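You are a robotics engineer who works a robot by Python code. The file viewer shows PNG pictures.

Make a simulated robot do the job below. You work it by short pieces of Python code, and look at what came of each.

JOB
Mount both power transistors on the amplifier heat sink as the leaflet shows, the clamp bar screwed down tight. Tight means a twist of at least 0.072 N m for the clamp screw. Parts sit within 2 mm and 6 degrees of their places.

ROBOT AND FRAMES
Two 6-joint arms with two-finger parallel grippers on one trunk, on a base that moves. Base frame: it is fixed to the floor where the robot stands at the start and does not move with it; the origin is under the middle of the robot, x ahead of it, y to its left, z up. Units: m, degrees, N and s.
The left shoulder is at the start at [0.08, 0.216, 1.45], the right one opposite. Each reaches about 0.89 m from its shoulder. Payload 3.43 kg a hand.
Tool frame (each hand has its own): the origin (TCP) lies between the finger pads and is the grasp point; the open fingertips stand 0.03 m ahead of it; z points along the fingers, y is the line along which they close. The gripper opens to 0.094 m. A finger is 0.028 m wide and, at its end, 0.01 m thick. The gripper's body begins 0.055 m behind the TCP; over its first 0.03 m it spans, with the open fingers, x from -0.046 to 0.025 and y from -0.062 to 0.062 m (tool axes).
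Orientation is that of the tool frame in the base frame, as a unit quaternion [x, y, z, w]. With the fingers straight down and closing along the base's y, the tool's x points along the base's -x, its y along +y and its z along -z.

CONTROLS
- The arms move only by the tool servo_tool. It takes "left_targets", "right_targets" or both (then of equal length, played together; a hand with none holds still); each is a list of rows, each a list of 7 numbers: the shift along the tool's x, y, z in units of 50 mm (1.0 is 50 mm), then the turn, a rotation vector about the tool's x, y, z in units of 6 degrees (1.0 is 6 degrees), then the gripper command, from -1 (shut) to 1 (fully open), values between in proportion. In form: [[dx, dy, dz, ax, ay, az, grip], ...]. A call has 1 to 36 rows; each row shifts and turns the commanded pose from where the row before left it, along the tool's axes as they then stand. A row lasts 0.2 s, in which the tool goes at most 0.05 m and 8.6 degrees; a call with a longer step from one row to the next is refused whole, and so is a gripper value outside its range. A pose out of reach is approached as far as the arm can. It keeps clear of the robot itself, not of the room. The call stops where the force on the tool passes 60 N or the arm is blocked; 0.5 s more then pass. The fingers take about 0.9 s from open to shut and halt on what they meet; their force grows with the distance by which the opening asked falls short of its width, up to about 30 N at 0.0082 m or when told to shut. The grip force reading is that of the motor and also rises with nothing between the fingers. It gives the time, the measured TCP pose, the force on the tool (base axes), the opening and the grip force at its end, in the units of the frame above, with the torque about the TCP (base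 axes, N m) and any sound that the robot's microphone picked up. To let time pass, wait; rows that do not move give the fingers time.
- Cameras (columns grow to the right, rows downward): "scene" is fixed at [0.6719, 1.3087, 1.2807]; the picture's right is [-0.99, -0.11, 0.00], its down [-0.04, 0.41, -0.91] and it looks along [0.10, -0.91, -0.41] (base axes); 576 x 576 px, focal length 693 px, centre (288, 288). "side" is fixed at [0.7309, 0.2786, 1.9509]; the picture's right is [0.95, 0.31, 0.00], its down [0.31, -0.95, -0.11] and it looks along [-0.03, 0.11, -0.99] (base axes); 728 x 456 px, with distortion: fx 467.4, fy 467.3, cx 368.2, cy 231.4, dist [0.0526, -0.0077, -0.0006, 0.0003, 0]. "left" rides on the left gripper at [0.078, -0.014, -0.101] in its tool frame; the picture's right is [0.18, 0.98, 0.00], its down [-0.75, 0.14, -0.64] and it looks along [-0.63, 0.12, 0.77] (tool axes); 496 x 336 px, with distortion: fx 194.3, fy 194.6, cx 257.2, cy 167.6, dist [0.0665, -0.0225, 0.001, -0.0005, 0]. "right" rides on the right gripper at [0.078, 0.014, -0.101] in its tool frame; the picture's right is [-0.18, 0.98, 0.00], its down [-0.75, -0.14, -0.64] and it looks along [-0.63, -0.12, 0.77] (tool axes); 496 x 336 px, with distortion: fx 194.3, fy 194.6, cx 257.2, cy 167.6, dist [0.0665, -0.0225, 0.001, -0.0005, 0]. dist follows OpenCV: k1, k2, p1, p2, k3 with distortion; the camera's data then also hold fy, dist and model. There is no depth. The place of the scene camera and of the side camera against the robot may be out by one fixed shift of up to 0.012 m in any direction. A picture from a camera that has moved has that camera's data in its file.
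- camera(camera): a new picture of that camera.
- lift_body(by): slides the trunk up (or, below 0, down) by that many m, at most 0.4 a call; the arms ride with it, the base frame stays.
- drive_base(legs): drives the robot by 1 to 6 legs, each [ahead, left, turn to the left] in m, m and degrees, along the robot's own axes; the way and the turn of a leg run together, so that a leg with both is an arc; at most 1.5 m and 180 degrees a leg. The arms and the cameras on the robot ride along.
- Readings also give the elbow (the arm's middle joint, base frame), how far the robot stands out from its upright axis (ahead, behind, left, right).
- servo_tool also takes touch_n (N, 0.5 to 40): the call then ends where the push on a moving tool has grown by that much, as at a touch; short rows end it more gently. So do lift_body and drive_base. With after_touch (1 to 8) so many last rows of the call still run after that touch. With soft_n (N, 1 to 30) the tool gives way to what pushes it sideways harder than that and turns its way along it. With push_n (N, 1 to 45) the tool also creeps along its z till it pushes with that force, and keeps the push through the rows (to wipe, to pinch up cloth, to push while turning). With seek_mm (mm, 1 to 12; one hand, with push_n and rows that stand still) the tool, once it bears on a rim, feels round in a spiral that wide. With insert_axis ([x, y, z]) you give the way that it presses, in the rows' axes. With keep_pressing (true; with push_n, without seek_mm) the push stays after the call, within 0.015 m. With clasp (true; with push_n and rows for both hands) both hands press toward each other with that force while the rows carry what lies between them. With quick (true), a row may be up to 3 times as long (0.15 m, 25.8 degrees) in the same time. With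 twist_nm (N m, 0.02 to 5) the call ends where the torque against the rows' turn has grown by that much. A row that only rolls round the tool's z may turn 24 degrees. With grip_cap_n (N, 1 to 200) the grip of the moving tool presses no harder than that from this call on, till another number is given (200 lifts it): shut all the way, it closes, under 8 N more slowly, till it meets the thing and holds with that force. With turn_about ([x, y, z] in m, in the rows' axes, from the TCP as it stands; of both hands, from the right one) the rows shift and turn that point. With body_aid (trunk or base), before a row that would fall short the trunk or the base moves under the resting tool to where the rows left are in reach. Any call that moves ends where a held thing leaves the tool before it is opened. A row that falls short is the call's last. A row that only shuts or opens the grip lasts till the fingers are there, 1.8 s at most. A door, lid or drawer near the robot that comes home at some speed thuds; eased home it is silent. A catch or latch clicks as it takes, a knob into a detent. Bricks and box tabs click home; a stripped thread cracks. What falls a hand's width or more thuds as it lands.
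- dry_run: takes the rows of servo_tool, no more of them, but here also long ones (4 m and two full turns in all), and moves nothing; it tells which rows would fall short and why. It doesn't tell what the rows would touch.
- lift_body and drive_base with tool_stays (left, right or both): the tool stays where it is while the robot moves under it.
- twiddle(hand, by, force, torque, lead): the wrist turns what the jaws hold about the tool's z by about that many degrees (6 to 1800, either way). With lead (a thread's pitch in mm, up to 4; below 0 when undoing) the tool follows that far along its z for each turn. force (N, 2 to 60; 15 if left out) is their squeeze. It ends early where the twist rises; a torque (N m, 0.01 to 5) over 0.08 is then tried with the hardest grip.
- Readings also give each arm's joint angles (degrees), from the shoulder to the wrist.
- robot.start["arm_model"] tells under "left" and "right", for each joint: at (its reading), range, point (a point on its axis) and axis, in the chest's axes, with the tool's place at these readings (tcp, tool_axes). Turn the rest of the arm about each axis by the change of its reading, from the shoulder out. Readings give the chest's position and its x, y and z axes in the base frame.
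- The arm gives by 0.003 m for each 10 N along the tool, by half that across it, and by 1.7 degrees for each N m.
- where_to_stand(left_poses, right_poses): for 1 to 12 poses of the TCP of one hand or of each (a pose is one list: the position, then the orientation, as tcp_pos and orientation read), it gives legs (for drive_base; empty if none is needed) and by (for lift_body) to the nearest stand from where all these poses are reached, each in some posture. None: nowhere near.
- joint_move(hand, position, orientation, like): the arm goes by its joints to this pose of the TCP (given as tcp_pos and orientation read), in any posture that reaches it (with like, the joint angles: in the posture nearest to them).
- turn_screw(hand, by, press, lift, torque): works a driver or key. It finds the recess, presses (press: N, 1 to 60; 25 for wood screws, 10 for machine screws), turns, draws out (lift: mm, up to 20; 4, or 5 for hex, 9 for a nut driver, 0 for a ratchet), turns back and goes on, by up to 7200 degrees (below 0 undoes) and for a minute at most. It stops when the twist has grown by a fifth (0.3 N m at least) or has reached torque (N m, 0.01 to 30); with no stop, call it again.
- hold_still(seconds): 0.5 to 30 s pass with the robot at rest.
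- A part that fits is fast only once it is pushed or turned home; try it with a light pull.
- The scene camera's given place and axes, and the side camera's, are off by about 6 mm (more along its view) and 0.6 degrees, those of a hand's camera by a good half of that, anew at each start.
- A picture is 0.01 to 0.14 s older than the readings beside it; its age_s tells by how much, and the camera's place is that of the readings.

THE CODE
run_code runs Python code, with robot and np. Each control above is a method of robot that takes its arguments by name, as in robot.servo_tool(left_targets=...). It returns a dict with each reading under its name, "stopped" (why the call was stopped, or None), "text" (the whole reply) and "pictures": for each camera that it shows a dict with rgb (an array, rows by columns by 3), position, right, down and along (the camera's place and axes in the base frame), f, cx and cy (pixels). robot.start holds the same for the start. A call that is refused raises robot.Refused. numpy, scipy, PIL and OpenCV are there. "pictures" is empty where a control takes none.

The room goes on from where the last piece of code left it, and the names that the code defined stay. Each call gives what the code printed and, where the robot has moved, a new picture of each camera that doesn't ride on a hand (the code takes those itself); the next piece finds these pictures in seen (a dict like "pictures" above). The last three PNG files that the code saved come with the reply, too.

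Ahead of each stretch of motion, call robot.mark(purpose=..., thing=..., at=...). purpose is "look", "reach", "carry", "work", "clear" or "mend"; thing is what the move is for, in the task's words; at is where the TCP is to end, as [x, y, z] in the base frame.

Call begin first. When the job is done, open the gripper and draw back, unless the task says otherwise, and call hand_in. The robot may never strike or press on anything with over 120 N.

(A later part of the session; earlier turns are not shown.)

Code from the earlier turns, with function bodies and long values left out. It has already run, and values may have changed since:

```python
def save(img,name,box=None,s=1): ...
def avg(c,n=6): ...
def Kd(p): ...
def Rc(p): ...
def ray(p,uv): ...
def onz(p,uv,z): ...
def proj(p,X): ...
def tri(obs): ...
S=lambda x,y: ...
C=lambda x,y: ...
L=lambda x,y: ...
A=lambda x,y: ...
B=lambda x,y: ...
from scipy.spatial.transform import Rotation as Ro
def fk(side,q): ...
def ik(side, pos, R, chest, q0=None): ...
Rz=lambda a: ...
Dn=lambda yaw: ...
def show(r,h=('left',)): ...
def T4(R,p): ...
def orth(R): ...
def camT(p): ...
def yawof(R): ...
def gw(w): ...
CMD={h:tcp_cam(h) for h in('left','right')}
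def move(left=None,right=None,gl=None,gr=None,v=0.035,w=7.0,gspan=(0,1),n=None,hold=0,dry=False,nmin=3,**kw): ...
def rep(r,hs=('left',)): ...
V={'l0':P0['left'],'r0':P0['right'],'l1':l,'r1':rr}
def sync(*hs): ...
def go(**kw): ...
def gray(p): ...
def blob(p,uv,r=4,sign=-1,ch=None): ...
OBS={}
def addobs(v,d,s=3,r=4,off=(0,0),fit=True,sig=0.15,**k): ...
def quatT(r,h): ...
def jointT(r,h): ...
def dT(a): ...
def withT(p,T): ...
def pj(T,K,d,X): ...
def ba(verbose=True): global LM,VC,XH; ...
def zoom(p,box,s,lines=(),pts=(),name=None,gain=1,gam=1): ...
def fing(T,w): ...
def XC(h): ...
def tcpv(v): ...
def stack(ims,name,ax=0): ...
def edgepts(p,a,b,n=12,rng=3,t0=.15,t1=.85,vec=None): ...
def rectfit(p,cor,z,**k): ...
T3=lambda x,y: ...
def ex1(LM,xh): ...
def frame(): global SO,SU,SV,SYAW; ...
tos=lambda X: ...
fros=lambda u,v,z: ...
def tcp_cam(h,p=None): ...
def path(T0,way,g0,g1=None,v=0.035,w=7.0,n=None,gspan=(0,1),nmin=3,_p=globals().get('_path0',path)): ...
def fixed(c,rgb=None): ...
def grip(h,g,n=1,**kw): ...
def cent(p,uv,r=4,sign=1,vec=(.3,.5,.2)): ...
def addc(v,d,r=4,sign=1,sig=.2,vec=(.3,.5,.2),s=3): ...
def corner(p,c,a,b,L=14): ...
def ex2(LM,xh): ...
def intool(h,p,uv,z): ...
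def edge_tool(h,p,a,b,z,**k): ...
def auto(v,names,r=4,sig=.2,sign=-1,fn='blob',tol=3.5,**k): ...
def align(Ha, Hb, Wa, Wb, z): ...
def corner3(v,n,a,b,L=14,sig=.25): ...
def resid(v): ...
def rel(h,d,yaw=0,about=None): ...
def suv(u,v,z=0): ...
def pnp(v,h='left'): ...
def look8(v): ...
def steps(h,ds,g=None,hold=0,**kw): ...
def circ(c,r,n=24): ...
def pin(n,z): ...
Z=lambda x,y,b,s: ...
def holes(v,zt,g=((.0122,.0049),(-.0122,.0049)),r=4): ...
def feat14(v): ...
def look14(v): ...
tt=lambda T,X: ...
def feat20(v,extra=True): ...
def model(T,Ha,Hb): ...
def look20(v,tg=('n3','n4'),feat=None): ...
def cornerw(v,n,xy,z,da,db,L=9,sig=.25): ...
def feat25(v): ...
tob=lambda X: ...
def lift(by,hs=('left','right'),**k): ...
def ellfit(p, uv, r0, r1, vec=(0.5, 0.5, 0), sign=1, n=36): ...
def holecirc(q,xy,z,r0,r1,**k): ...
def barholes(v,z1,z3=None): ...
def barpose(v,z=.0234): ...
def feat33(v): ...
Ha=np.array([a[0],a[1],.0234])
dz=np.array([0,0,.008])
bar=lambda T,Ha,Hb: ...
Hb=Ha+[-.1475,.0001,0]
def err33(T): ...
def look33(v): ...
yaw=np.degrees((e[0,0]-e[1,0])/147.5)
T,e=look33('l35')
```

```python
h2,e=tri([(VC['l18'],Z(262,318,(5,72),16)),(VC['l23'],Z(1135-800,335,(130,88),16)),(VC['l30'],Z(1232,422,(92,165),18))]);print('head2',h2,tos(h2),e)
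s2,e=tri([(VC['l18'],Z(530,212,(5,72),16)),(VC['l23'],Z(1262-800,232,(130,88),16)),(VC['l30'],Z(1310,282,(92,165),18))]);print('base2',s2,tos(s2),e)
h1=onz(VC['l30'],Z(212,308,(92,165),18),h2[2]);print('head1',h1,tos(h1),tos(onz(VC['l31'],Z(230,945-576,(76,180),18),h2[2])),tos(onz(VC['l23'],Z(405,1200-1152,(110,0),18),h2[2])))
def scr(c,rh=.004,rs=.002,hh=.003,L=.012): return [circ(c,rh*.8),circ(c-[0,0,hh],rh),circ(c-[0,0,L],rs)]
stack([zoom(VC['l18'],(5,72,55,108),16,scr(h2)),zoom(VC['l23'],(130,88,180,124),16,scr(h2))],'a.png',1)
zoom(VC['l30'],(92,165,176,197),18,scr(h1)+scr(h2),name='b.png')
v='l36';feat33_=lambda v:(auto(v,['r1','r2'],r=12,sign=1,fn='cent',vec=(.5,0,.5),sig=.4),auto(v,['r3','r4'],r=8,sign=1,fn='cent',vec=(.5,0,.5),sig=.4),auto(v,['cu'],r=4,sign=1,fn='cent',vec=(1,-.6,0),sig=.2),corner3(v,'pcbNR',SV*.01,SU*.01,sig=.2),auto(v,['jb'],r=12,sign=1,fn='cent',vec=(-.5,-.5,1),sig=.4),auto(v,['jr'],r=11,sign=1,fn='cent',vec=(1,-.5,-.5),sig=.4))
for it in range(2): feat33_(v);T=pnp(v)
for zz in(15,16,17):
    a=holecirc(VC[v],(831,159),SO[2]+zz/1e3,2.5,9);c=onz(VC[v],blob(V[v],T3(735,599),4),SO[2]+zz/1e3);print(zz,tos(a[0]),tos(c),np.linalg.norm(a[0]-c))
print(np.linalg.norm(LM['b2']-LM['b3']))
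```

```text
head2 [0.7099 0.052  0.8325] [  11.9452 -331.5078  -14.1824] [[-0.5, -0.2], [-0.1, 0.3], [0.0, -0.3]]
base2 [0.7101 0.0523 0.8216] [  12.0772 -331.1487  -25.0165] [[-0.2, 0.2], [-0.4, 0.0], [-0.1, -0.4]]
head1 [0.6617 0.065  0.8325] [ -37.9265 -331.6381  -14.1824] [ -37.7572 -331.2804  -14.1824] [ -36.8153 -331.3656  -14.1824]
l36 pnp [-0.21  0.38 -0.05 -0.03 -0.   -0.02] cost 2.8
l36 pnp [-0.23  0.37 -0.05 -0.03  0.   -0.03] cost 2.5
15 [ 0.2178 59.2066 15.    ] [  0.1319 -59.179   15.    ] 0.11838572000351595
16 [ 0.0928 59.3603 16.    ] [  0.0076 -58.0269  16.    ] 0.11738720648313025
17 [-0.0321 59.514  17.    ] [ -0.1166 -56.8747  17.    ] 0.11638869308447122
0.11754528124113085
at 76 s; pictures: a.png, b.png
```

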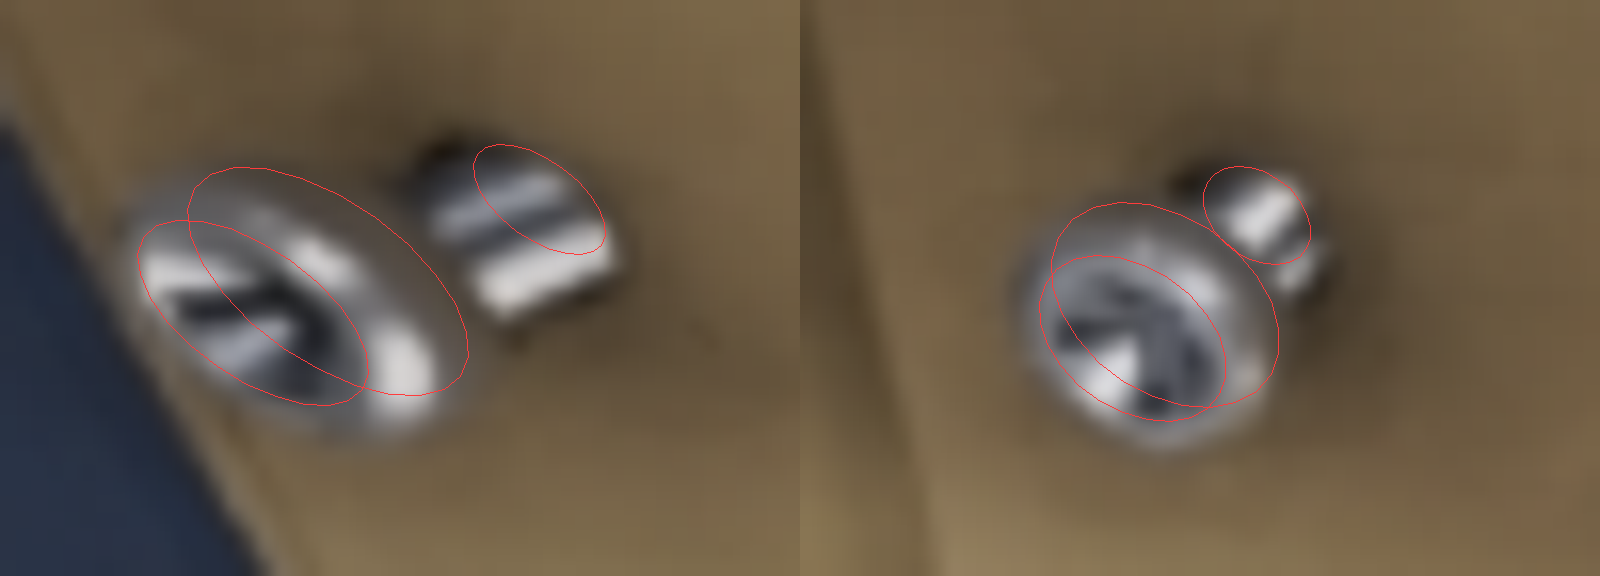

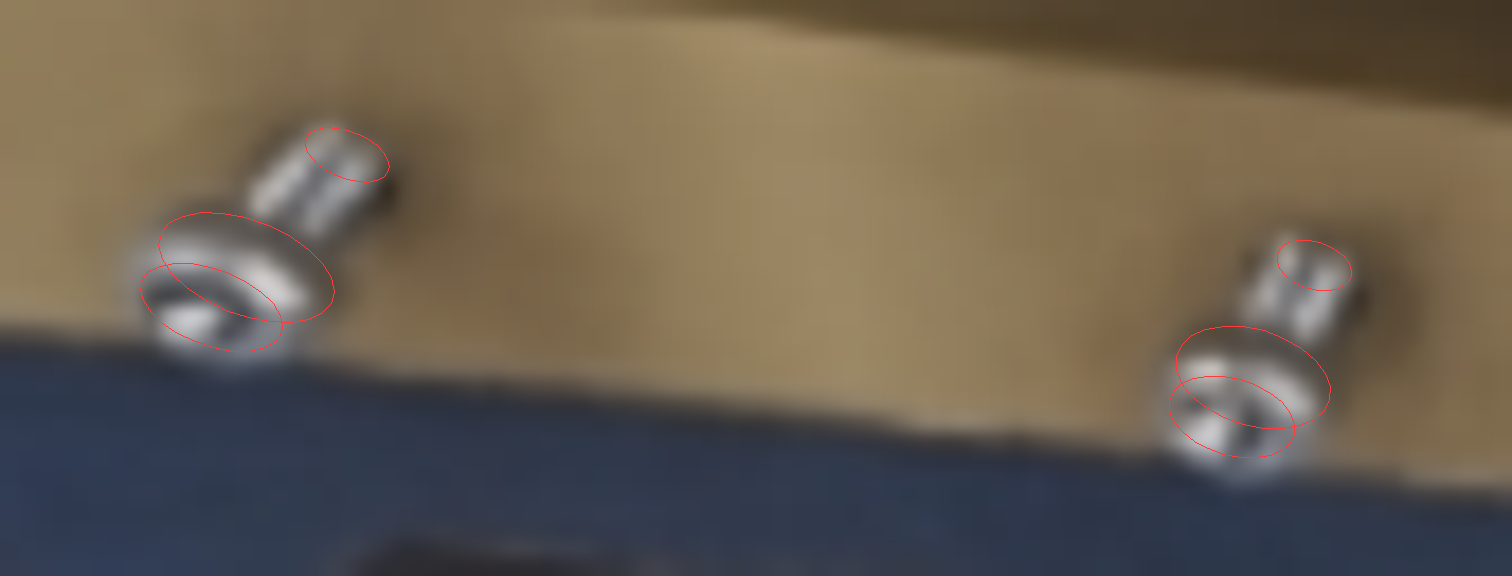

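```python
CMD['left']=T4(Ro.from_rotvec(np.radians([-.05,-.25,-.08])).as_matrix()@CMD['left'][:3,:3],CMD['left'][:3,3]+[.0005,-.0005,-.0006])
S2=fros(12.0,-331.3,-13.8);S1=fros(-37.7,-331.3,-13.8)
Rs=Dn(SYAW-90);ps=S2+[0,0,.025]
robot.mark(purpose='reach',thing='clamp screw',at=ps.tolist())
p0=CMD['left'][:3,3];R0=CMD['left'][:3,:3]
r=go(left=[(p0+[0,0,.022],R0),(p0+suv(0,-30,36),Rs),(ps+suv(0,70,48),Rs),(ps+[0,0,.022],Rs),(ps+[0,0,.006],Rs),(ps,Rs)],gl=gw(0.02),gspan=(.35,1),v=0.032,hold=3)
V['l37']=avg('left',8);save(V['l37']['rgb'],'a.png',None,3)
zoom(fixed('scene'),(235,265,315,335),14,name='b.png',gam=.7)
```

```text
t 80.1 stopped None
left [0.7101 0.0524 0.8575] [0.795, 0.607, -0.001, 0.002] F [-0.7, -0.3, 0.1] M [0.01, 0.0, -0.01] w 0.0205 g 0.1 q [-39.2, 28.0, 0.0, 65.8, 0.1, -93.7, -71.4]
chest [0.2168, 0.1212, 1.3808] [0.2138, 0.1235, 5.4]
  bycam [0.7102 0.053  0.8574] yaw -105.25 z [ 0.0008 -0.0031 -1.    ] cam-cmd mm [ 0.18  0.78 -0.41] deg [-0.18 -0.04 -0.06]
  > left joints allow a turn about the tool's z of: [100.0, -240.0]
at 80 s; pictures: scene, side, a.png, b.png
```

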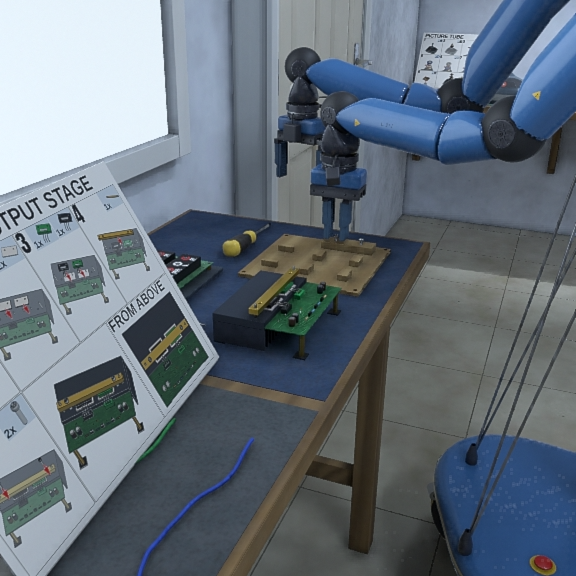

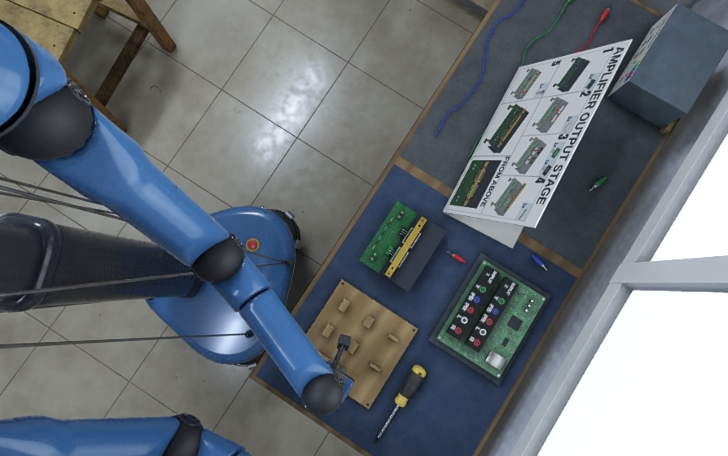

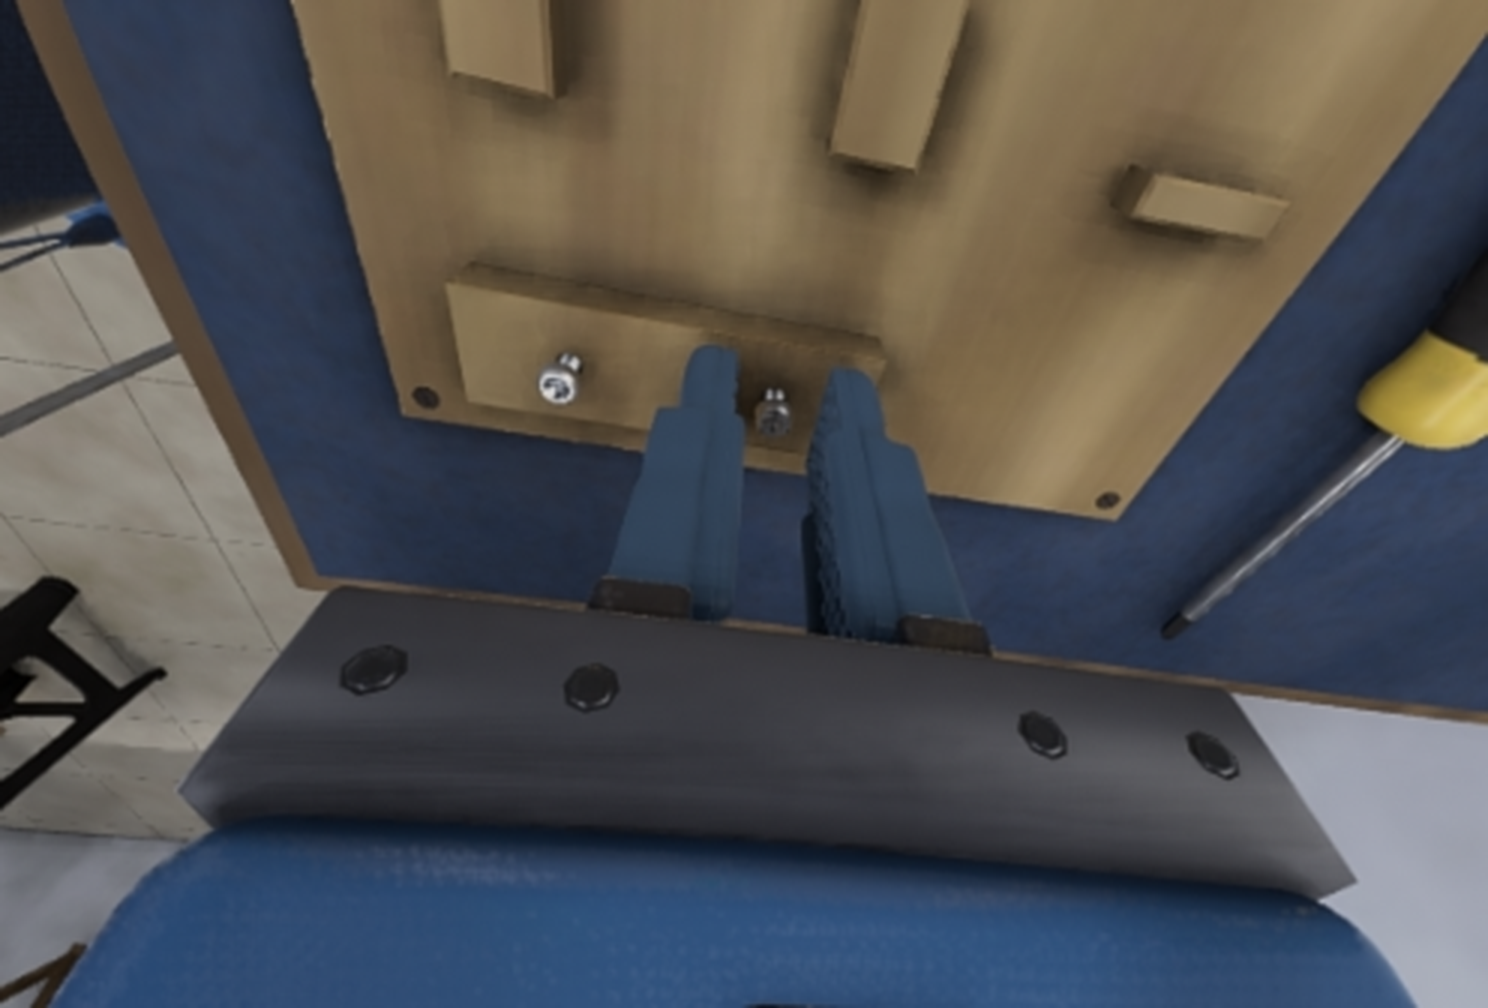

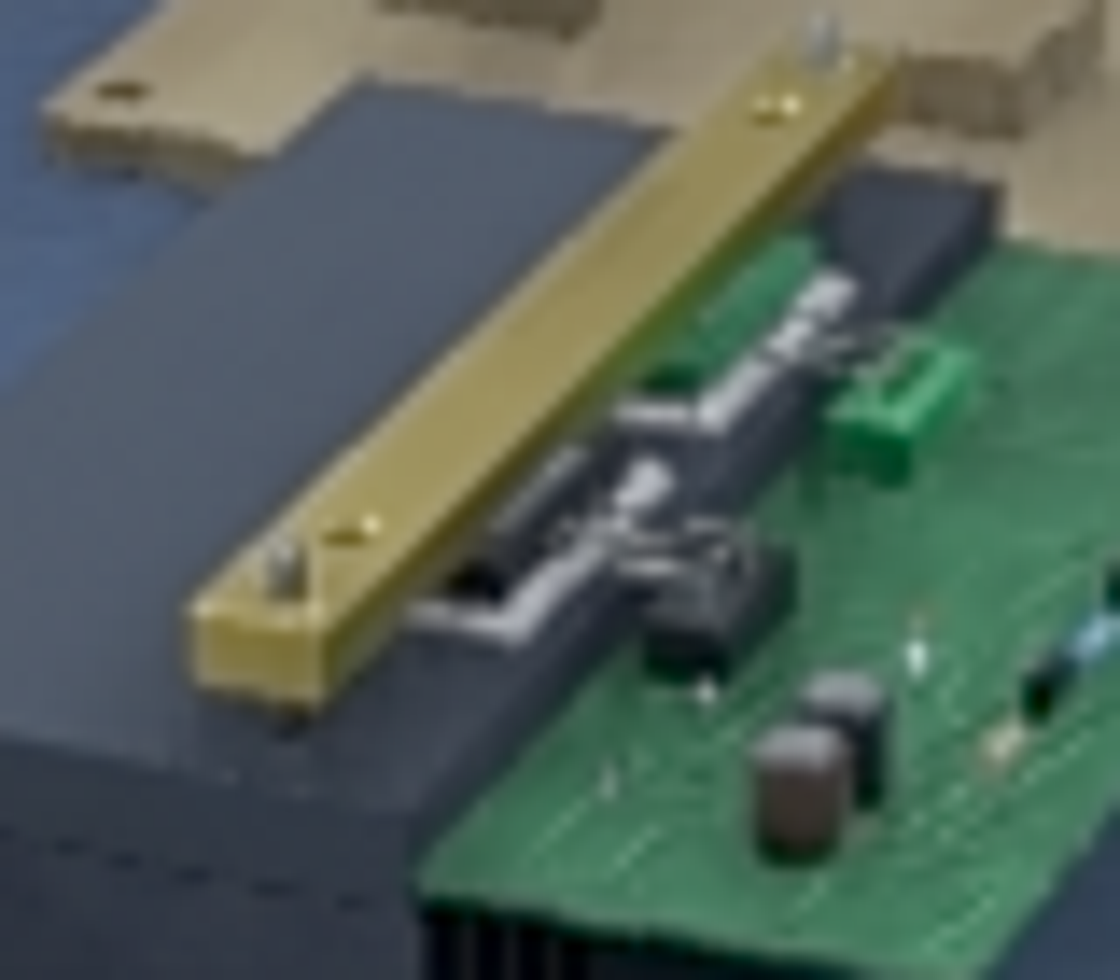

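```python
def feat37(v): auto(v,['t3'],r=7,sig=.15);auto(v,['t4'],r=8,sig=.15)
feat37('l37');T=pnp('l37');resid('l37');print(tt(T,S2)*1e3,tt(T,S1)*1e3)
def scr(c,ax=np.array([0,0,-1.]),L=.0113,rh=.00475):
    return [circ(c,.0029),circ(c+ax*.0015,rh),circ(c+ax*.0037,rh),circ(c+ax*L,.0025)]
stack([zoom(VC['l37'],(240,120,276,156),20,scr(S2),gam=.6),zoom(VC['l37'],(240,120,276,156),20,gam=.6),zoom(VC['l37'],(170,110,206,146),20,scr(S1),gam=.8)],'a.png',1)
```

```text
l37 pnp [-0.2  -0.15 -0.05 -0.03 -0.    0.06] cost 0.3
l37 {'t3': [-0.01, 0.04], 't4': [0.0, -0.03]}
[-0.5316  0.1362 24.6434] [ -0.6375 -49.5635  24.5396]
at 80 s; pictures: none, as the robot has not moved
```

```python
stack([zoom(VC['l37'],(240,120,276,156),15,scr(S2),gam=.6),zoom(VC['l37'],(240,120,276,156),15,gam=.6),zoom(VC['l37'],(170,110,206,146),15,scr(S1),gam=.8)],'a.png',1)
```

```text
at 80 s; pictures: a.png
```

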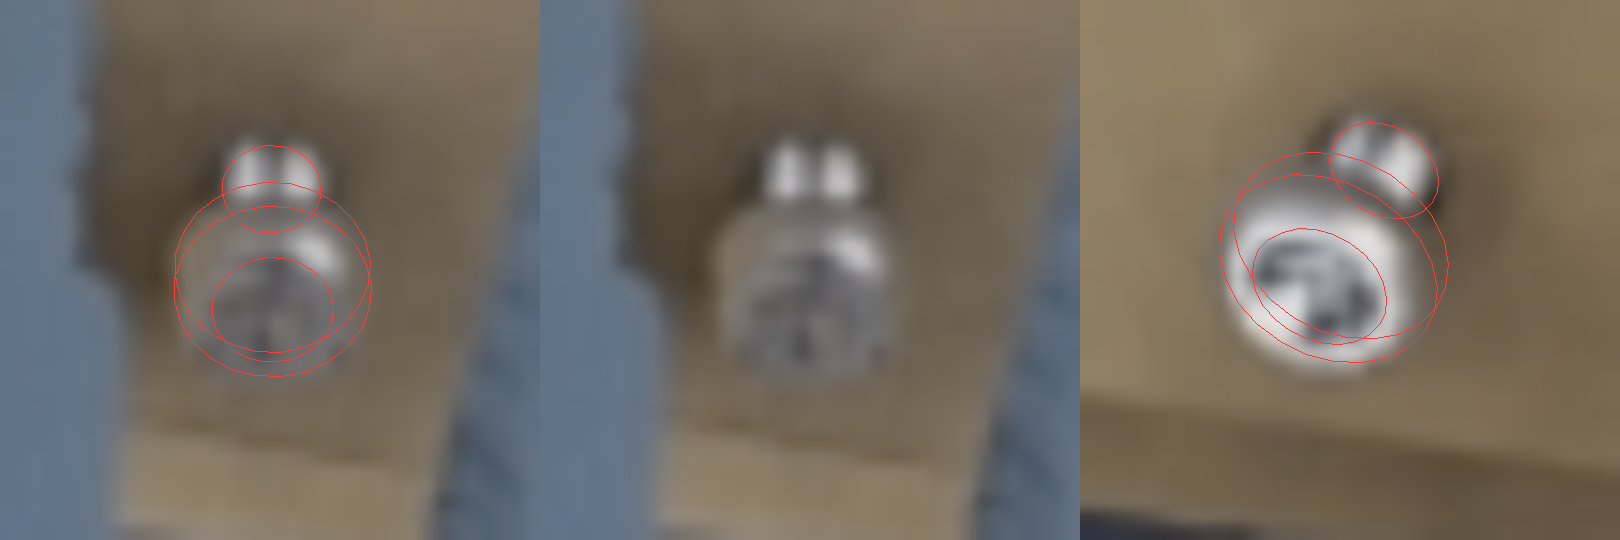

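```python
r=grip('left',-1,grip_cap_n=25)
V['l38']=avg('left',8);feat37('l38');T38=pnp('l38');print(tt(T38,S2)*1e3)
HR=fros(0.05,-58.7,15.7);HL=fros(0.1,59.0,15.7)
p=HR+[0,0,.0585]
robot.mark(purpose='carry',thing='clamp screw',at=p.tolist())
p0=CMD['left'][:3,3];R0=CMD['left'][:3,:3]
if r['left_gripper_width']>0.006:
    r=go(left=[(p0+[0,0,.012],R0),(p0+[0,0,.03],R0),(p0+suv(-2,60,62),Rs),(p+suv(0,-40,10),Rs),(p+[0,0,.004],Rs),(p,Rs)],v=0.025,hold=3)
V['l39']=avg('left',8);save(V['l39']['rgb'],'a.png',None,3)
V['sc39']=fixed('scene');zoom(V['sc39'],(270,245,315,295),20,name='b.png',gam=.7)
stack([zoom(V[v],(238,105,278,156),16,gam=.6) for v in('l38','l39')],'c.png',1)
```

```text
t 81.4 stopped None
left [0.7109 0.0521 0.8573] [0.795, 0.607, -0.001, 0.0] F [0.0, -0.5, 1.1] M [0.01, 0.04, 0.0] w 0.008 g 23.5 q [-39.1, 28.2, 0.0, 65.5, 0.1, -93.7, -71.4]
chest [0.2166, 0.1211, 1.3808] [0.2138, 0.1235, 5.4]
  bycam [0.7108 0.0523 0.8587] yaw -105.29 z [-0.0006 -0.0034 -1.    ] cam-cmd mm [0.77 0.06 0.82] deg [-0.19  0.04 -0.11]
  > left joints allow a turn about the tool's z of: [100.0, -240.0]
l38 pnp [ 0.46 -0.17  0.84 -0.01  0.01  0.03] cost 1.0
[-0.6416 -0.5727 24.9799]
t 85.2 stopped None
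left [0.7696 0.3195 0.9207] [0.795, 0.607, -0.002, 0.001] F [0.4, -0.9, 0.2] M [0.0, 0.0, -0.01] w 0.008 g 23.1 q [-8.1, 24.0, 0.0, 83.7, 0.2, -107.6, -102.4]
chest [0.2169, 0.1213, 1.3808] [0.2138, 0.1235, 5.4]
  bycam [0.7697 0.3185 0.9199] yaw -105.27 z [ 0.0006 -0.003  -1.    ] cam-cmd mm [-0.13  0.08 -0.92] deg [-0.17 -0.04 -0.09]
  > left joints allow a turn about the tool's z of: [70.0, -270.0]
at 85 s; pictures: scene, side, a.png, b.png, c.png
```

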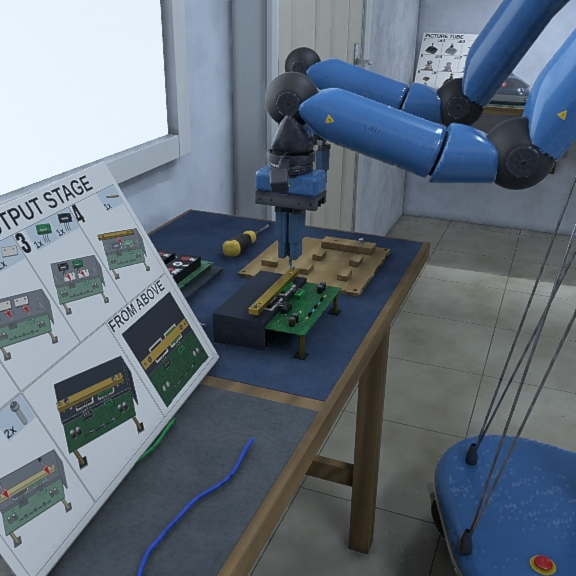

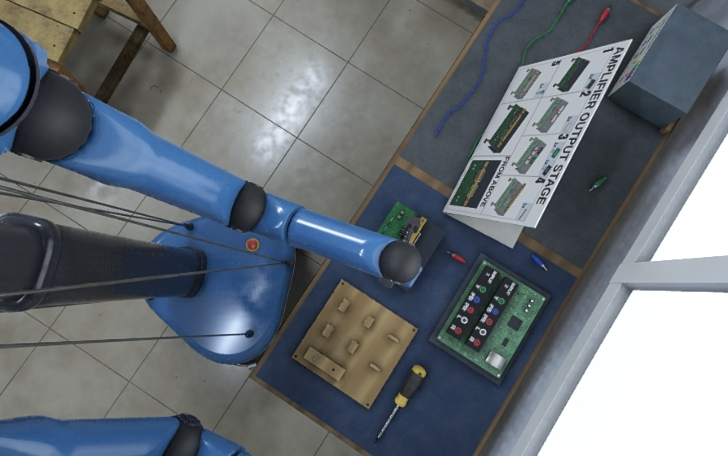

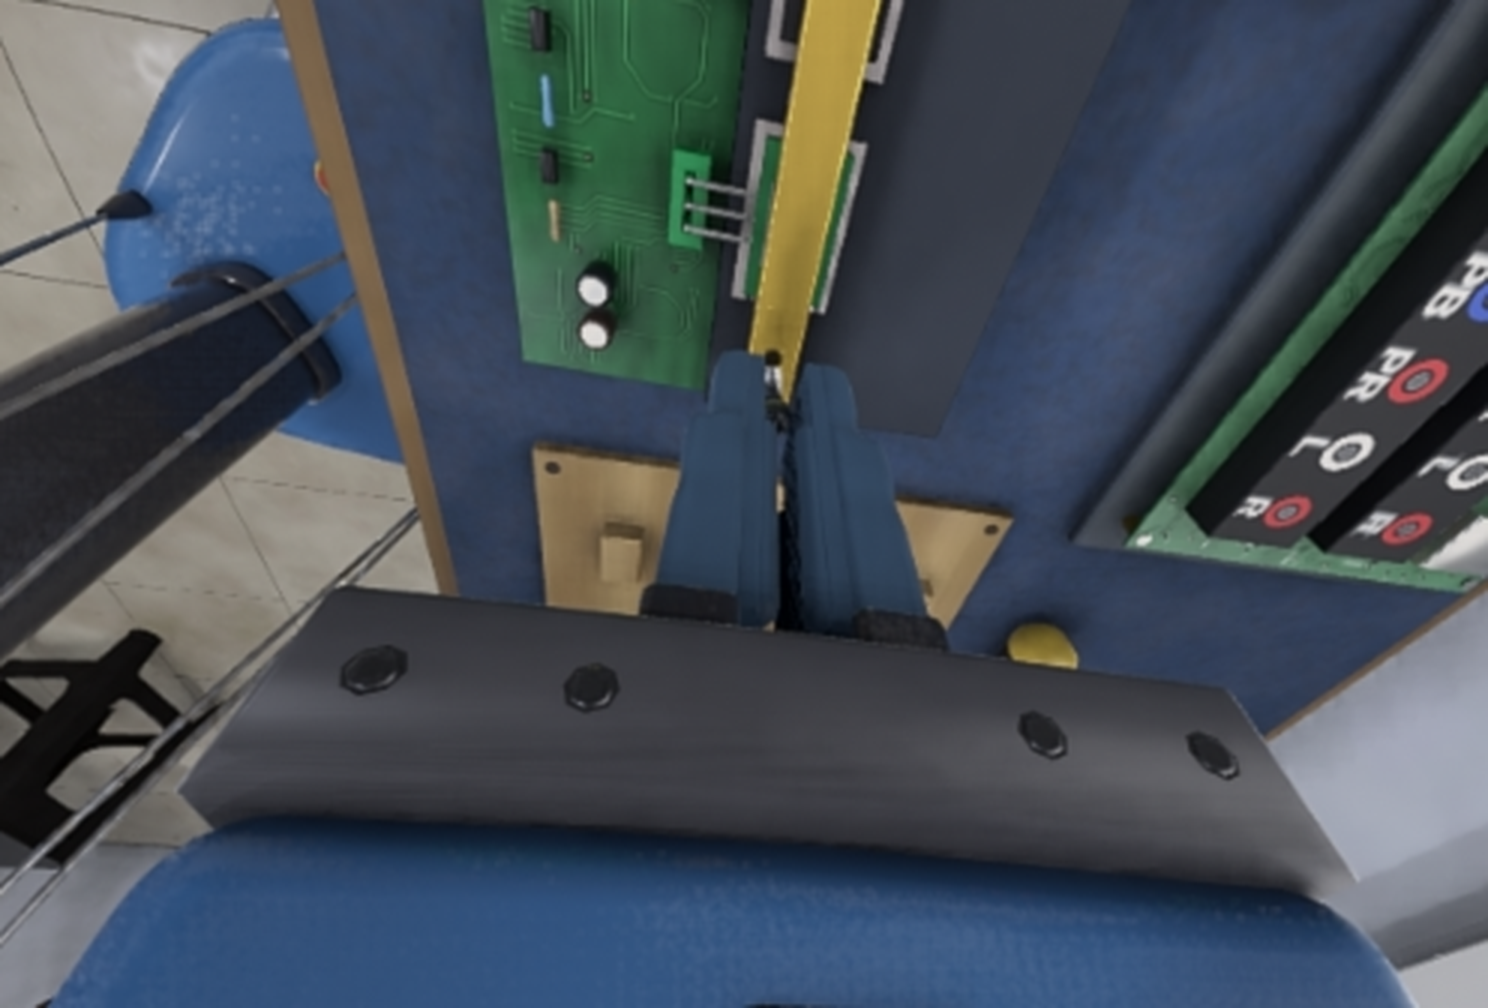

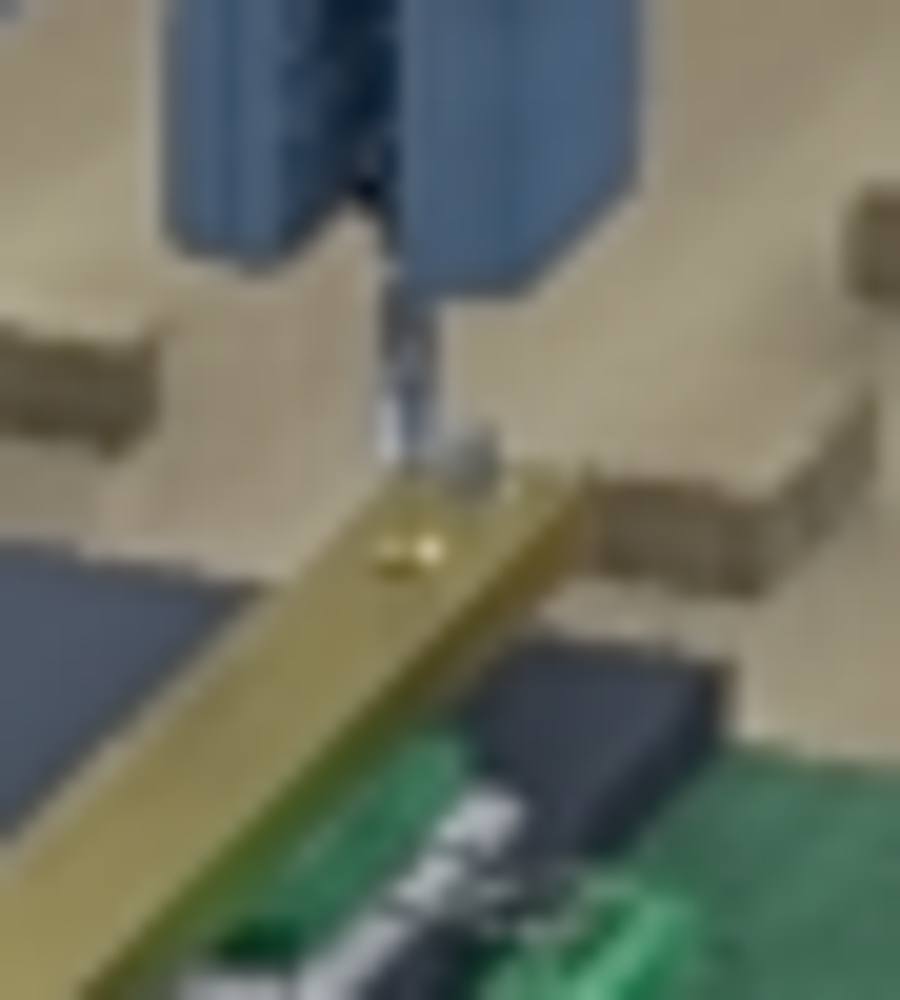

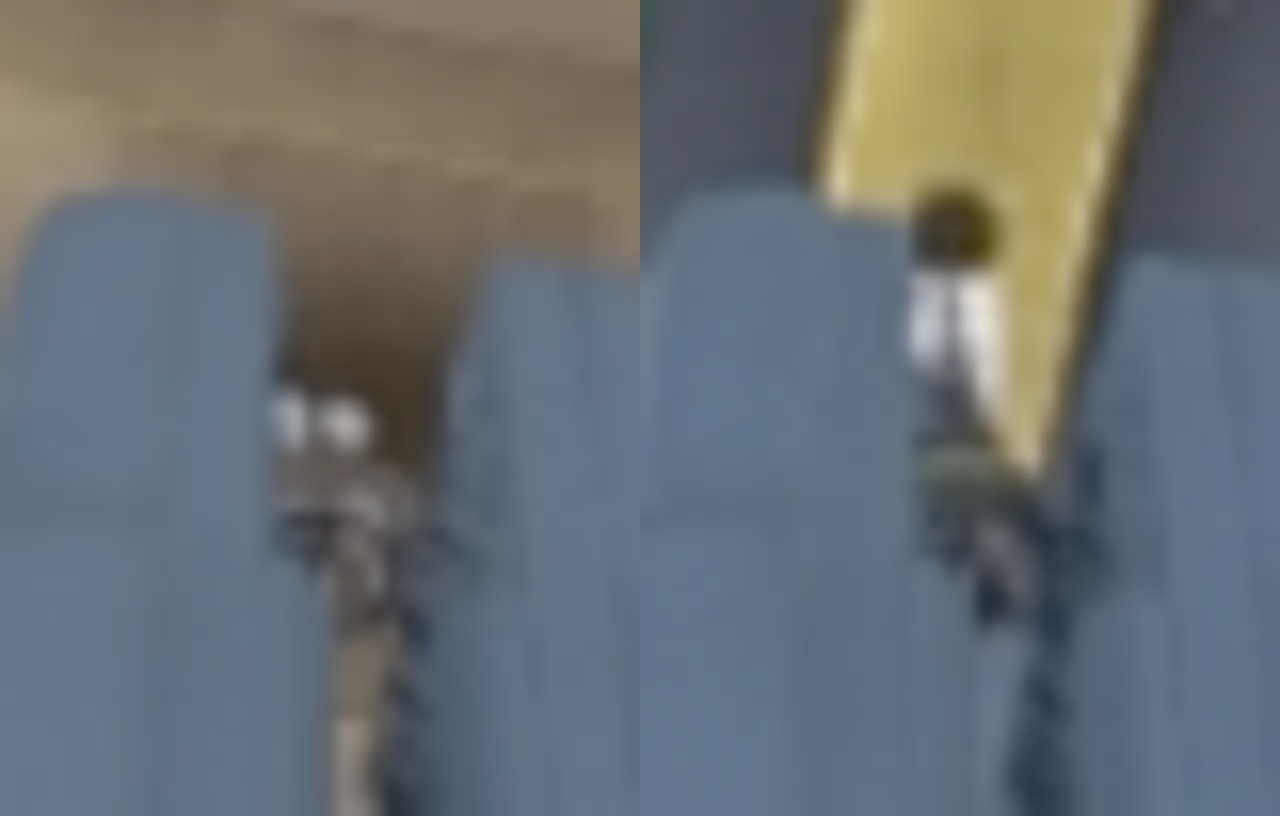

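```python
def feat39(v):
    auto(v,['t1','t2'],r=5,sig=.15);auto(v,['r3'],r=11,sign=1,fn='cent',vec=(.5,0,.5),sig=.4);auto(v,['r4'],r=9,sign=1,fn='cent',vec=(.5,0,.5),sig=.4)
    corner3(v,'pcbNR',SV*.01,SU*.01,sig=.2);auto(v,['wd'],r=4,sign=1,fn='cent',vec=(1,0,.3),sig=.3);auto(v,['jr'],r=14,sign=1,fn='cent',vec=(1,-.5,-.5),sig=.4)
for it in range(2): feat39('l39');T=pnp('l39')
resid('l39');print(tos(T[:3,3]),'hole in tool',tt(T,HR)*1e3)
W=lambda T,x:T[:3,:3]@np.array(x)+T[:3,3]
def scrT(T,tip,head=(-.0006,0,.025)):
    return [circ(W(T,head),.0029),circ(W(T,np.array(head)+[0,0,.0037]),.00475),circ(W(T,tip),.0025),circ(W(T,np.array(tip)-[0,0,.001]),.0025)]
ims=[zoom(VC['l39'],(246,112,272,146),22,scrT(T,(-.0006,0,.0287+L_))+[circ(HR,.0027)],gam=.6) for L_ in(.020,.022)]+[zoom(VC['l39'],(246,112,272,146),22,gam=.6)]
stack(ims,'a.png',1)
ims=[zoom(V['sc39'],(280,252,302,278),24,scrT(T,(-.0006,0,.0287+L_))+[circ(HR,.0027)],[pin('gR',.021)],gam=.8) for L_ in(.020,.022)]+[zoom(V['sc39'],(280,252,302,278),24,gam=.8)]
stack(ims,'b.png',1)
```

```text
l39 pnp [ 1.21  0.06 -0.57 -0.04 -0.   -0.02] cost 3.6
l39 pnp [ 1.2   0.07 -0.56 -0.03 -0.   -0.02] cost 3.6
l39 {'t1': [0.03, -0.03], 't2': [-0.14, 0.11], 'r3': [0.01, -0.26], 'r4': [0.21, 0.09], 'pcbNR': [-0.04, 0.05], 'wd': [0.15, -0.07], 'jr': [0.26, -0.38]}
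[ -0.0283 -57.4517  73.8357] hole in tool [-1.086  -0.0374 58.139 ]
at 85 s; pictures: a.png, b.png
```

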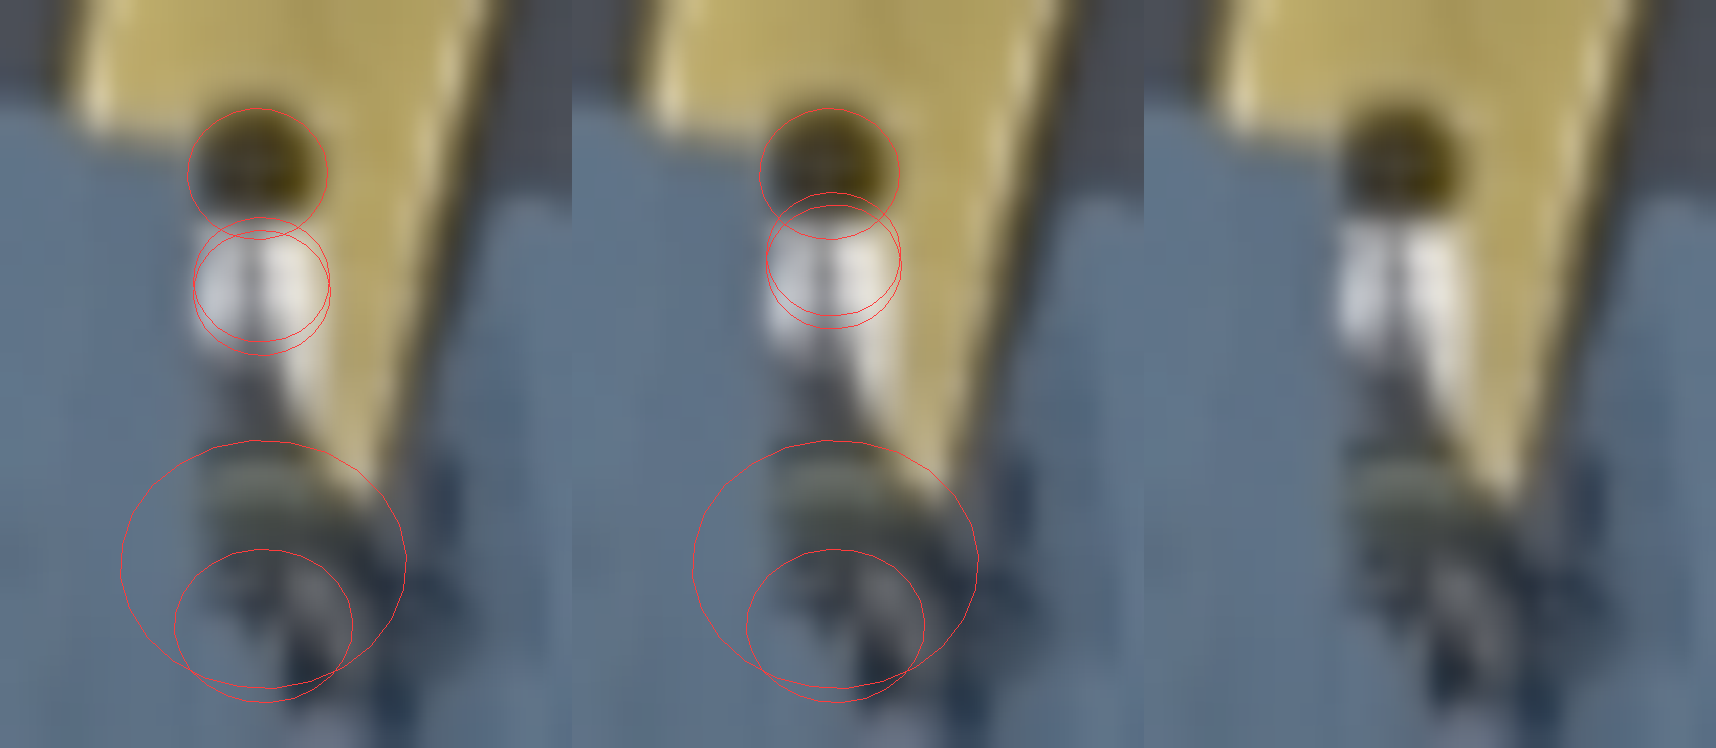

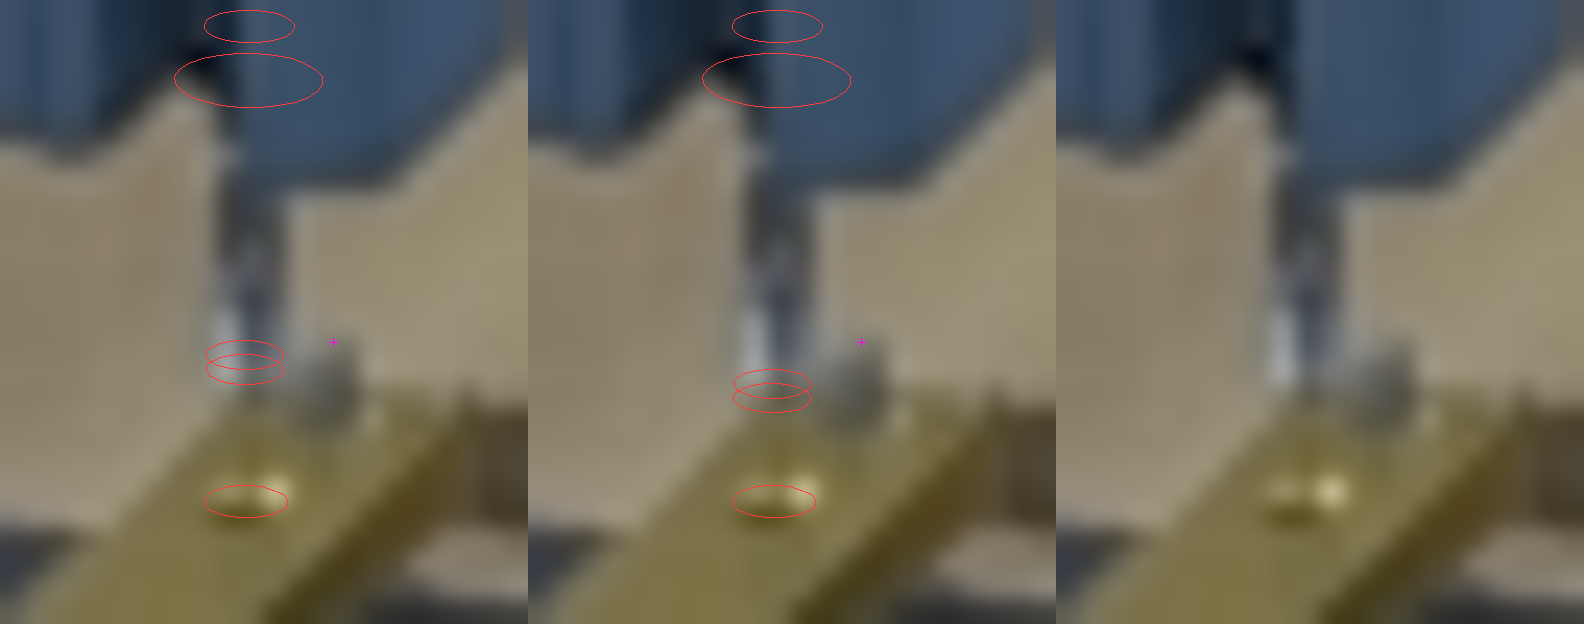

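```python
TIP=np.array([-.0008,-.0002,.0494])
def look39(v,H_,feat=feat39):
    V[v]=avg('left',8)
    for it in range(2): feat(v);T=pnp(v)
    print('tip - hole',np.round(tos(W(T,TIP))-tos(H_),2))
    sc_=fixed('scene');c=proj(sc_,H_)[0].astype(int)
    stack([zoom(VC[v],(246,112,272,146),20,scrT(T,TIP)+[circ(H_,.0027)],gam=.6),zoom(VC[v],(246,112,272,146),20,gam=.6),zoom(sc_,(c[0]-12,c[1]-20,c[0]+12,c[1]+14),20,gam=.8)],'a.png',1)
    return T
r=steps('left',[suv(0,-.2,-2),suv(0,0,-2),suv(0,0,-2),suv(0,0,-1.5),suv(0,0,-1),suv(0,0,-1),suv(0,0,-1),suv(0,0,-1.5)]+[suv(0,0,-2)]*5+[suv(0,0,-1.2)]*3,touch_n=3,hold=2)
T=look39('l40',HR)
```

```text
t 89.0 stopped stopped in row 16 (left hand): the force on the tool changed by as much as was asked; the commanded pose now lies on the row's line, as far along as the tool got
left [0.7713 0.3181 0.8953] [0.795, 0.607, -0.001, 0.0] F [-0.5, 1.0, -0.9] M [-0.03, 0.0, 0.0] w 0.008 g 24.0 q [-8.2, 23.3, 0.0, 80.2, 0.1, -103.5, -102.3]
chest [0.2167, 0.1212, 1.3808] [0.2138, 0.1235, 5.4]
  bycam [0.7694 0.3193 0.8959] yaw -105.36 z [-0.0003 -0.0019 -1.    ] cam-cmd mm [-0.4   1.09  0.6 ] deg [-0.11  0.02 -0.18]
  > left joints allow a turn about the tool's z of: [70.0, -270.0]
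  > stopped in row 16 (left hand): the force on the tool changed by as much as was asked; the commanded pose now lies on the row's line, as far along as the tool got
far l40 jr [-6.9     2.9076]
l40 pnp [-0.42  0.57  0.37 -0.02 -0.02 -0.04] cost 2.6
far l40 jr [-6.9523  3.1077]
l40 pnp [-0.42  0.57  0.36 -0.02 -0.02 -0.04] cost 2.6
tip - hole [ -0.28  -0.59 -16.26]
at 89 s; pictures: scene, side, a.png
```

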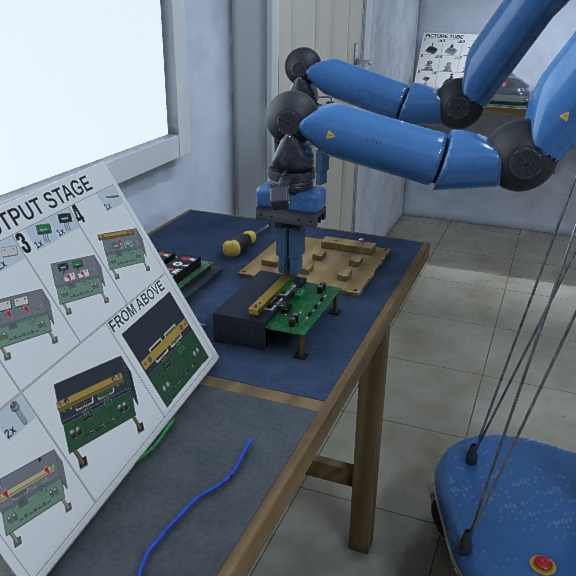

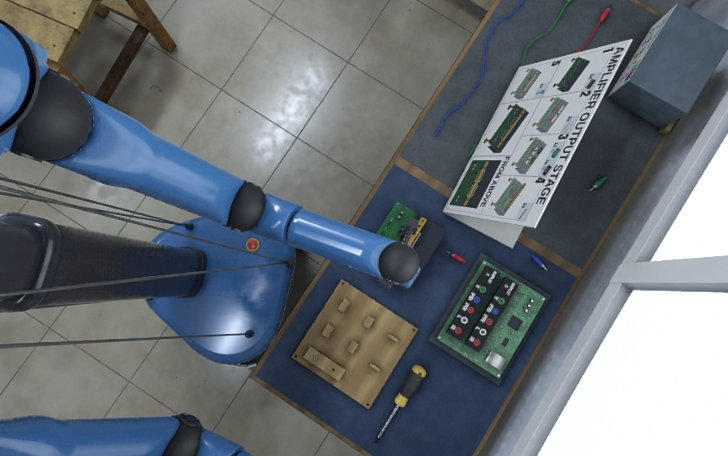

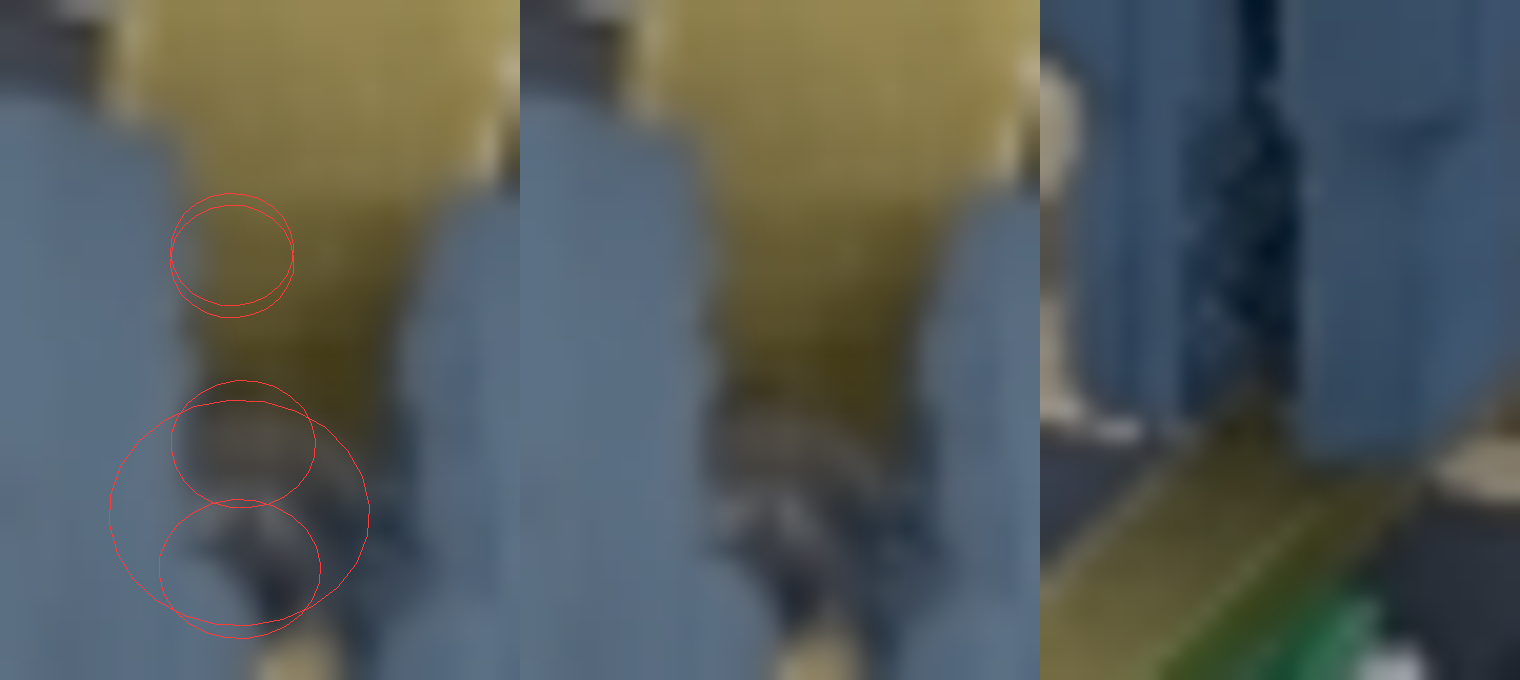

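```python
robot.mark(purpose='clear',thing='clamp screw',at=[0.770,0.318,0.895])
r=grip('left',gw(0.02))
V['l41']=avg('left',8);VC['l41']=withT(V['l41'],camT(VC['l40']))
CMD['left']=T4(Ro.from_rotvec(np.radians([-.1,0,-.1])).as_matrix()@CMD['left'][:3,:3],CMD['left'][:3,3]+[0,.0004,0.0])
S1=fros(-37.9,-331.4,-13.8)
ps=S1+[0,0,.025]
robot.mark(purpose='reach',thing='second clamp screw',at=ps.tolist())
p0=CMD['left'][:3,3];R0=CMD['left'][:3,:3]
r=go(left=[(p0+[0,0,.016],R0),(p0+suv(-4,-25,26),Rs),(ps+suv(8,70,48),Rs),(ps+[0,0,.022],Rs),(ps+[0,0,.006],Rs),(ps,Rs)],v=0.03,hold=3)
V['l42']=avg('left',8);save(V['l42']['rgb'],'a.png',None,3)
stack([zoom(fixed('scene'),(275,255,310,295),18,gam=.7),zoom(V['l41'],(240,115,280,160),16,gam=.6)],'b.png',1)
feat37('l42');T=pnp('l42');resid('l42');print(tt(T,S1)*1e3)
stack([zoom(VC['l42'],(240,120,276,156),15,scr(S1),gam=.6),zoom(VC['l42'],(240,120,276,156),15,gam=.6)],'c.png',1)
```

```text
t 90.0 stopped None
left [0.7709 0.3179 0.8956] [0.795, 0.607, -0.001, 0.0] F [0.3, -0.8, 0.4] M [0.02, 0.01, 0.02] w 0.02 g 0.1 q [-8.2, 23.2, 0.0, 80.4, 0.1, -103.6, -102.3]
chest [0.2168, 0.1211, 1.3808] [0.2139, 0.1234, 5.4]
  bycam [0.7689 0.3192 0.8962] yaw -105.37 z [-0.    -0.002 -1.   ] cam-cmd mm [-0.87  0.99  0.9 ] deg [-0.11  0.   -0.18]
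  > left joints allow a turn about the tool's z of: [70.0, -270.0]
t 93.3 stopped None
left [0.6635 0.0637 0.8575] [0.795, 0.607, -0.001, 0.0] F [0.3, -0.4, -0.1] M [-0.02, -0.01, 0.01] w 0.02 g 0.2 q [-41.2, 19.9, 0.0, 78.7, 0.1, -98.5, -69.4]
chest [0.2167, 0.1211, 1.3808] [0.2138, 0.1235, 5.4]
  bycam [0.6623 0.0634 0.8581] yaw -105.23 z [-0.0006 -0.0027 -1.    ] cam-cmd mm [ 0.45 -1.75  0.26] deg [-0.15  0.03 -0.05]
  > left joints allow a turn about the tool's z of: [100.0, -240.0]
l42 pnp [ 0.71  0.42  0.2  -0.05  0.01  0.03] cost 1.0
l42 {'t3': [0.01, 0.03], 't4': [0.01, -0.05]}
[ 0.9199 -1.3389 25.0555]
at 93 s; pictures: scene, side, a.png, b.png, c.png
```

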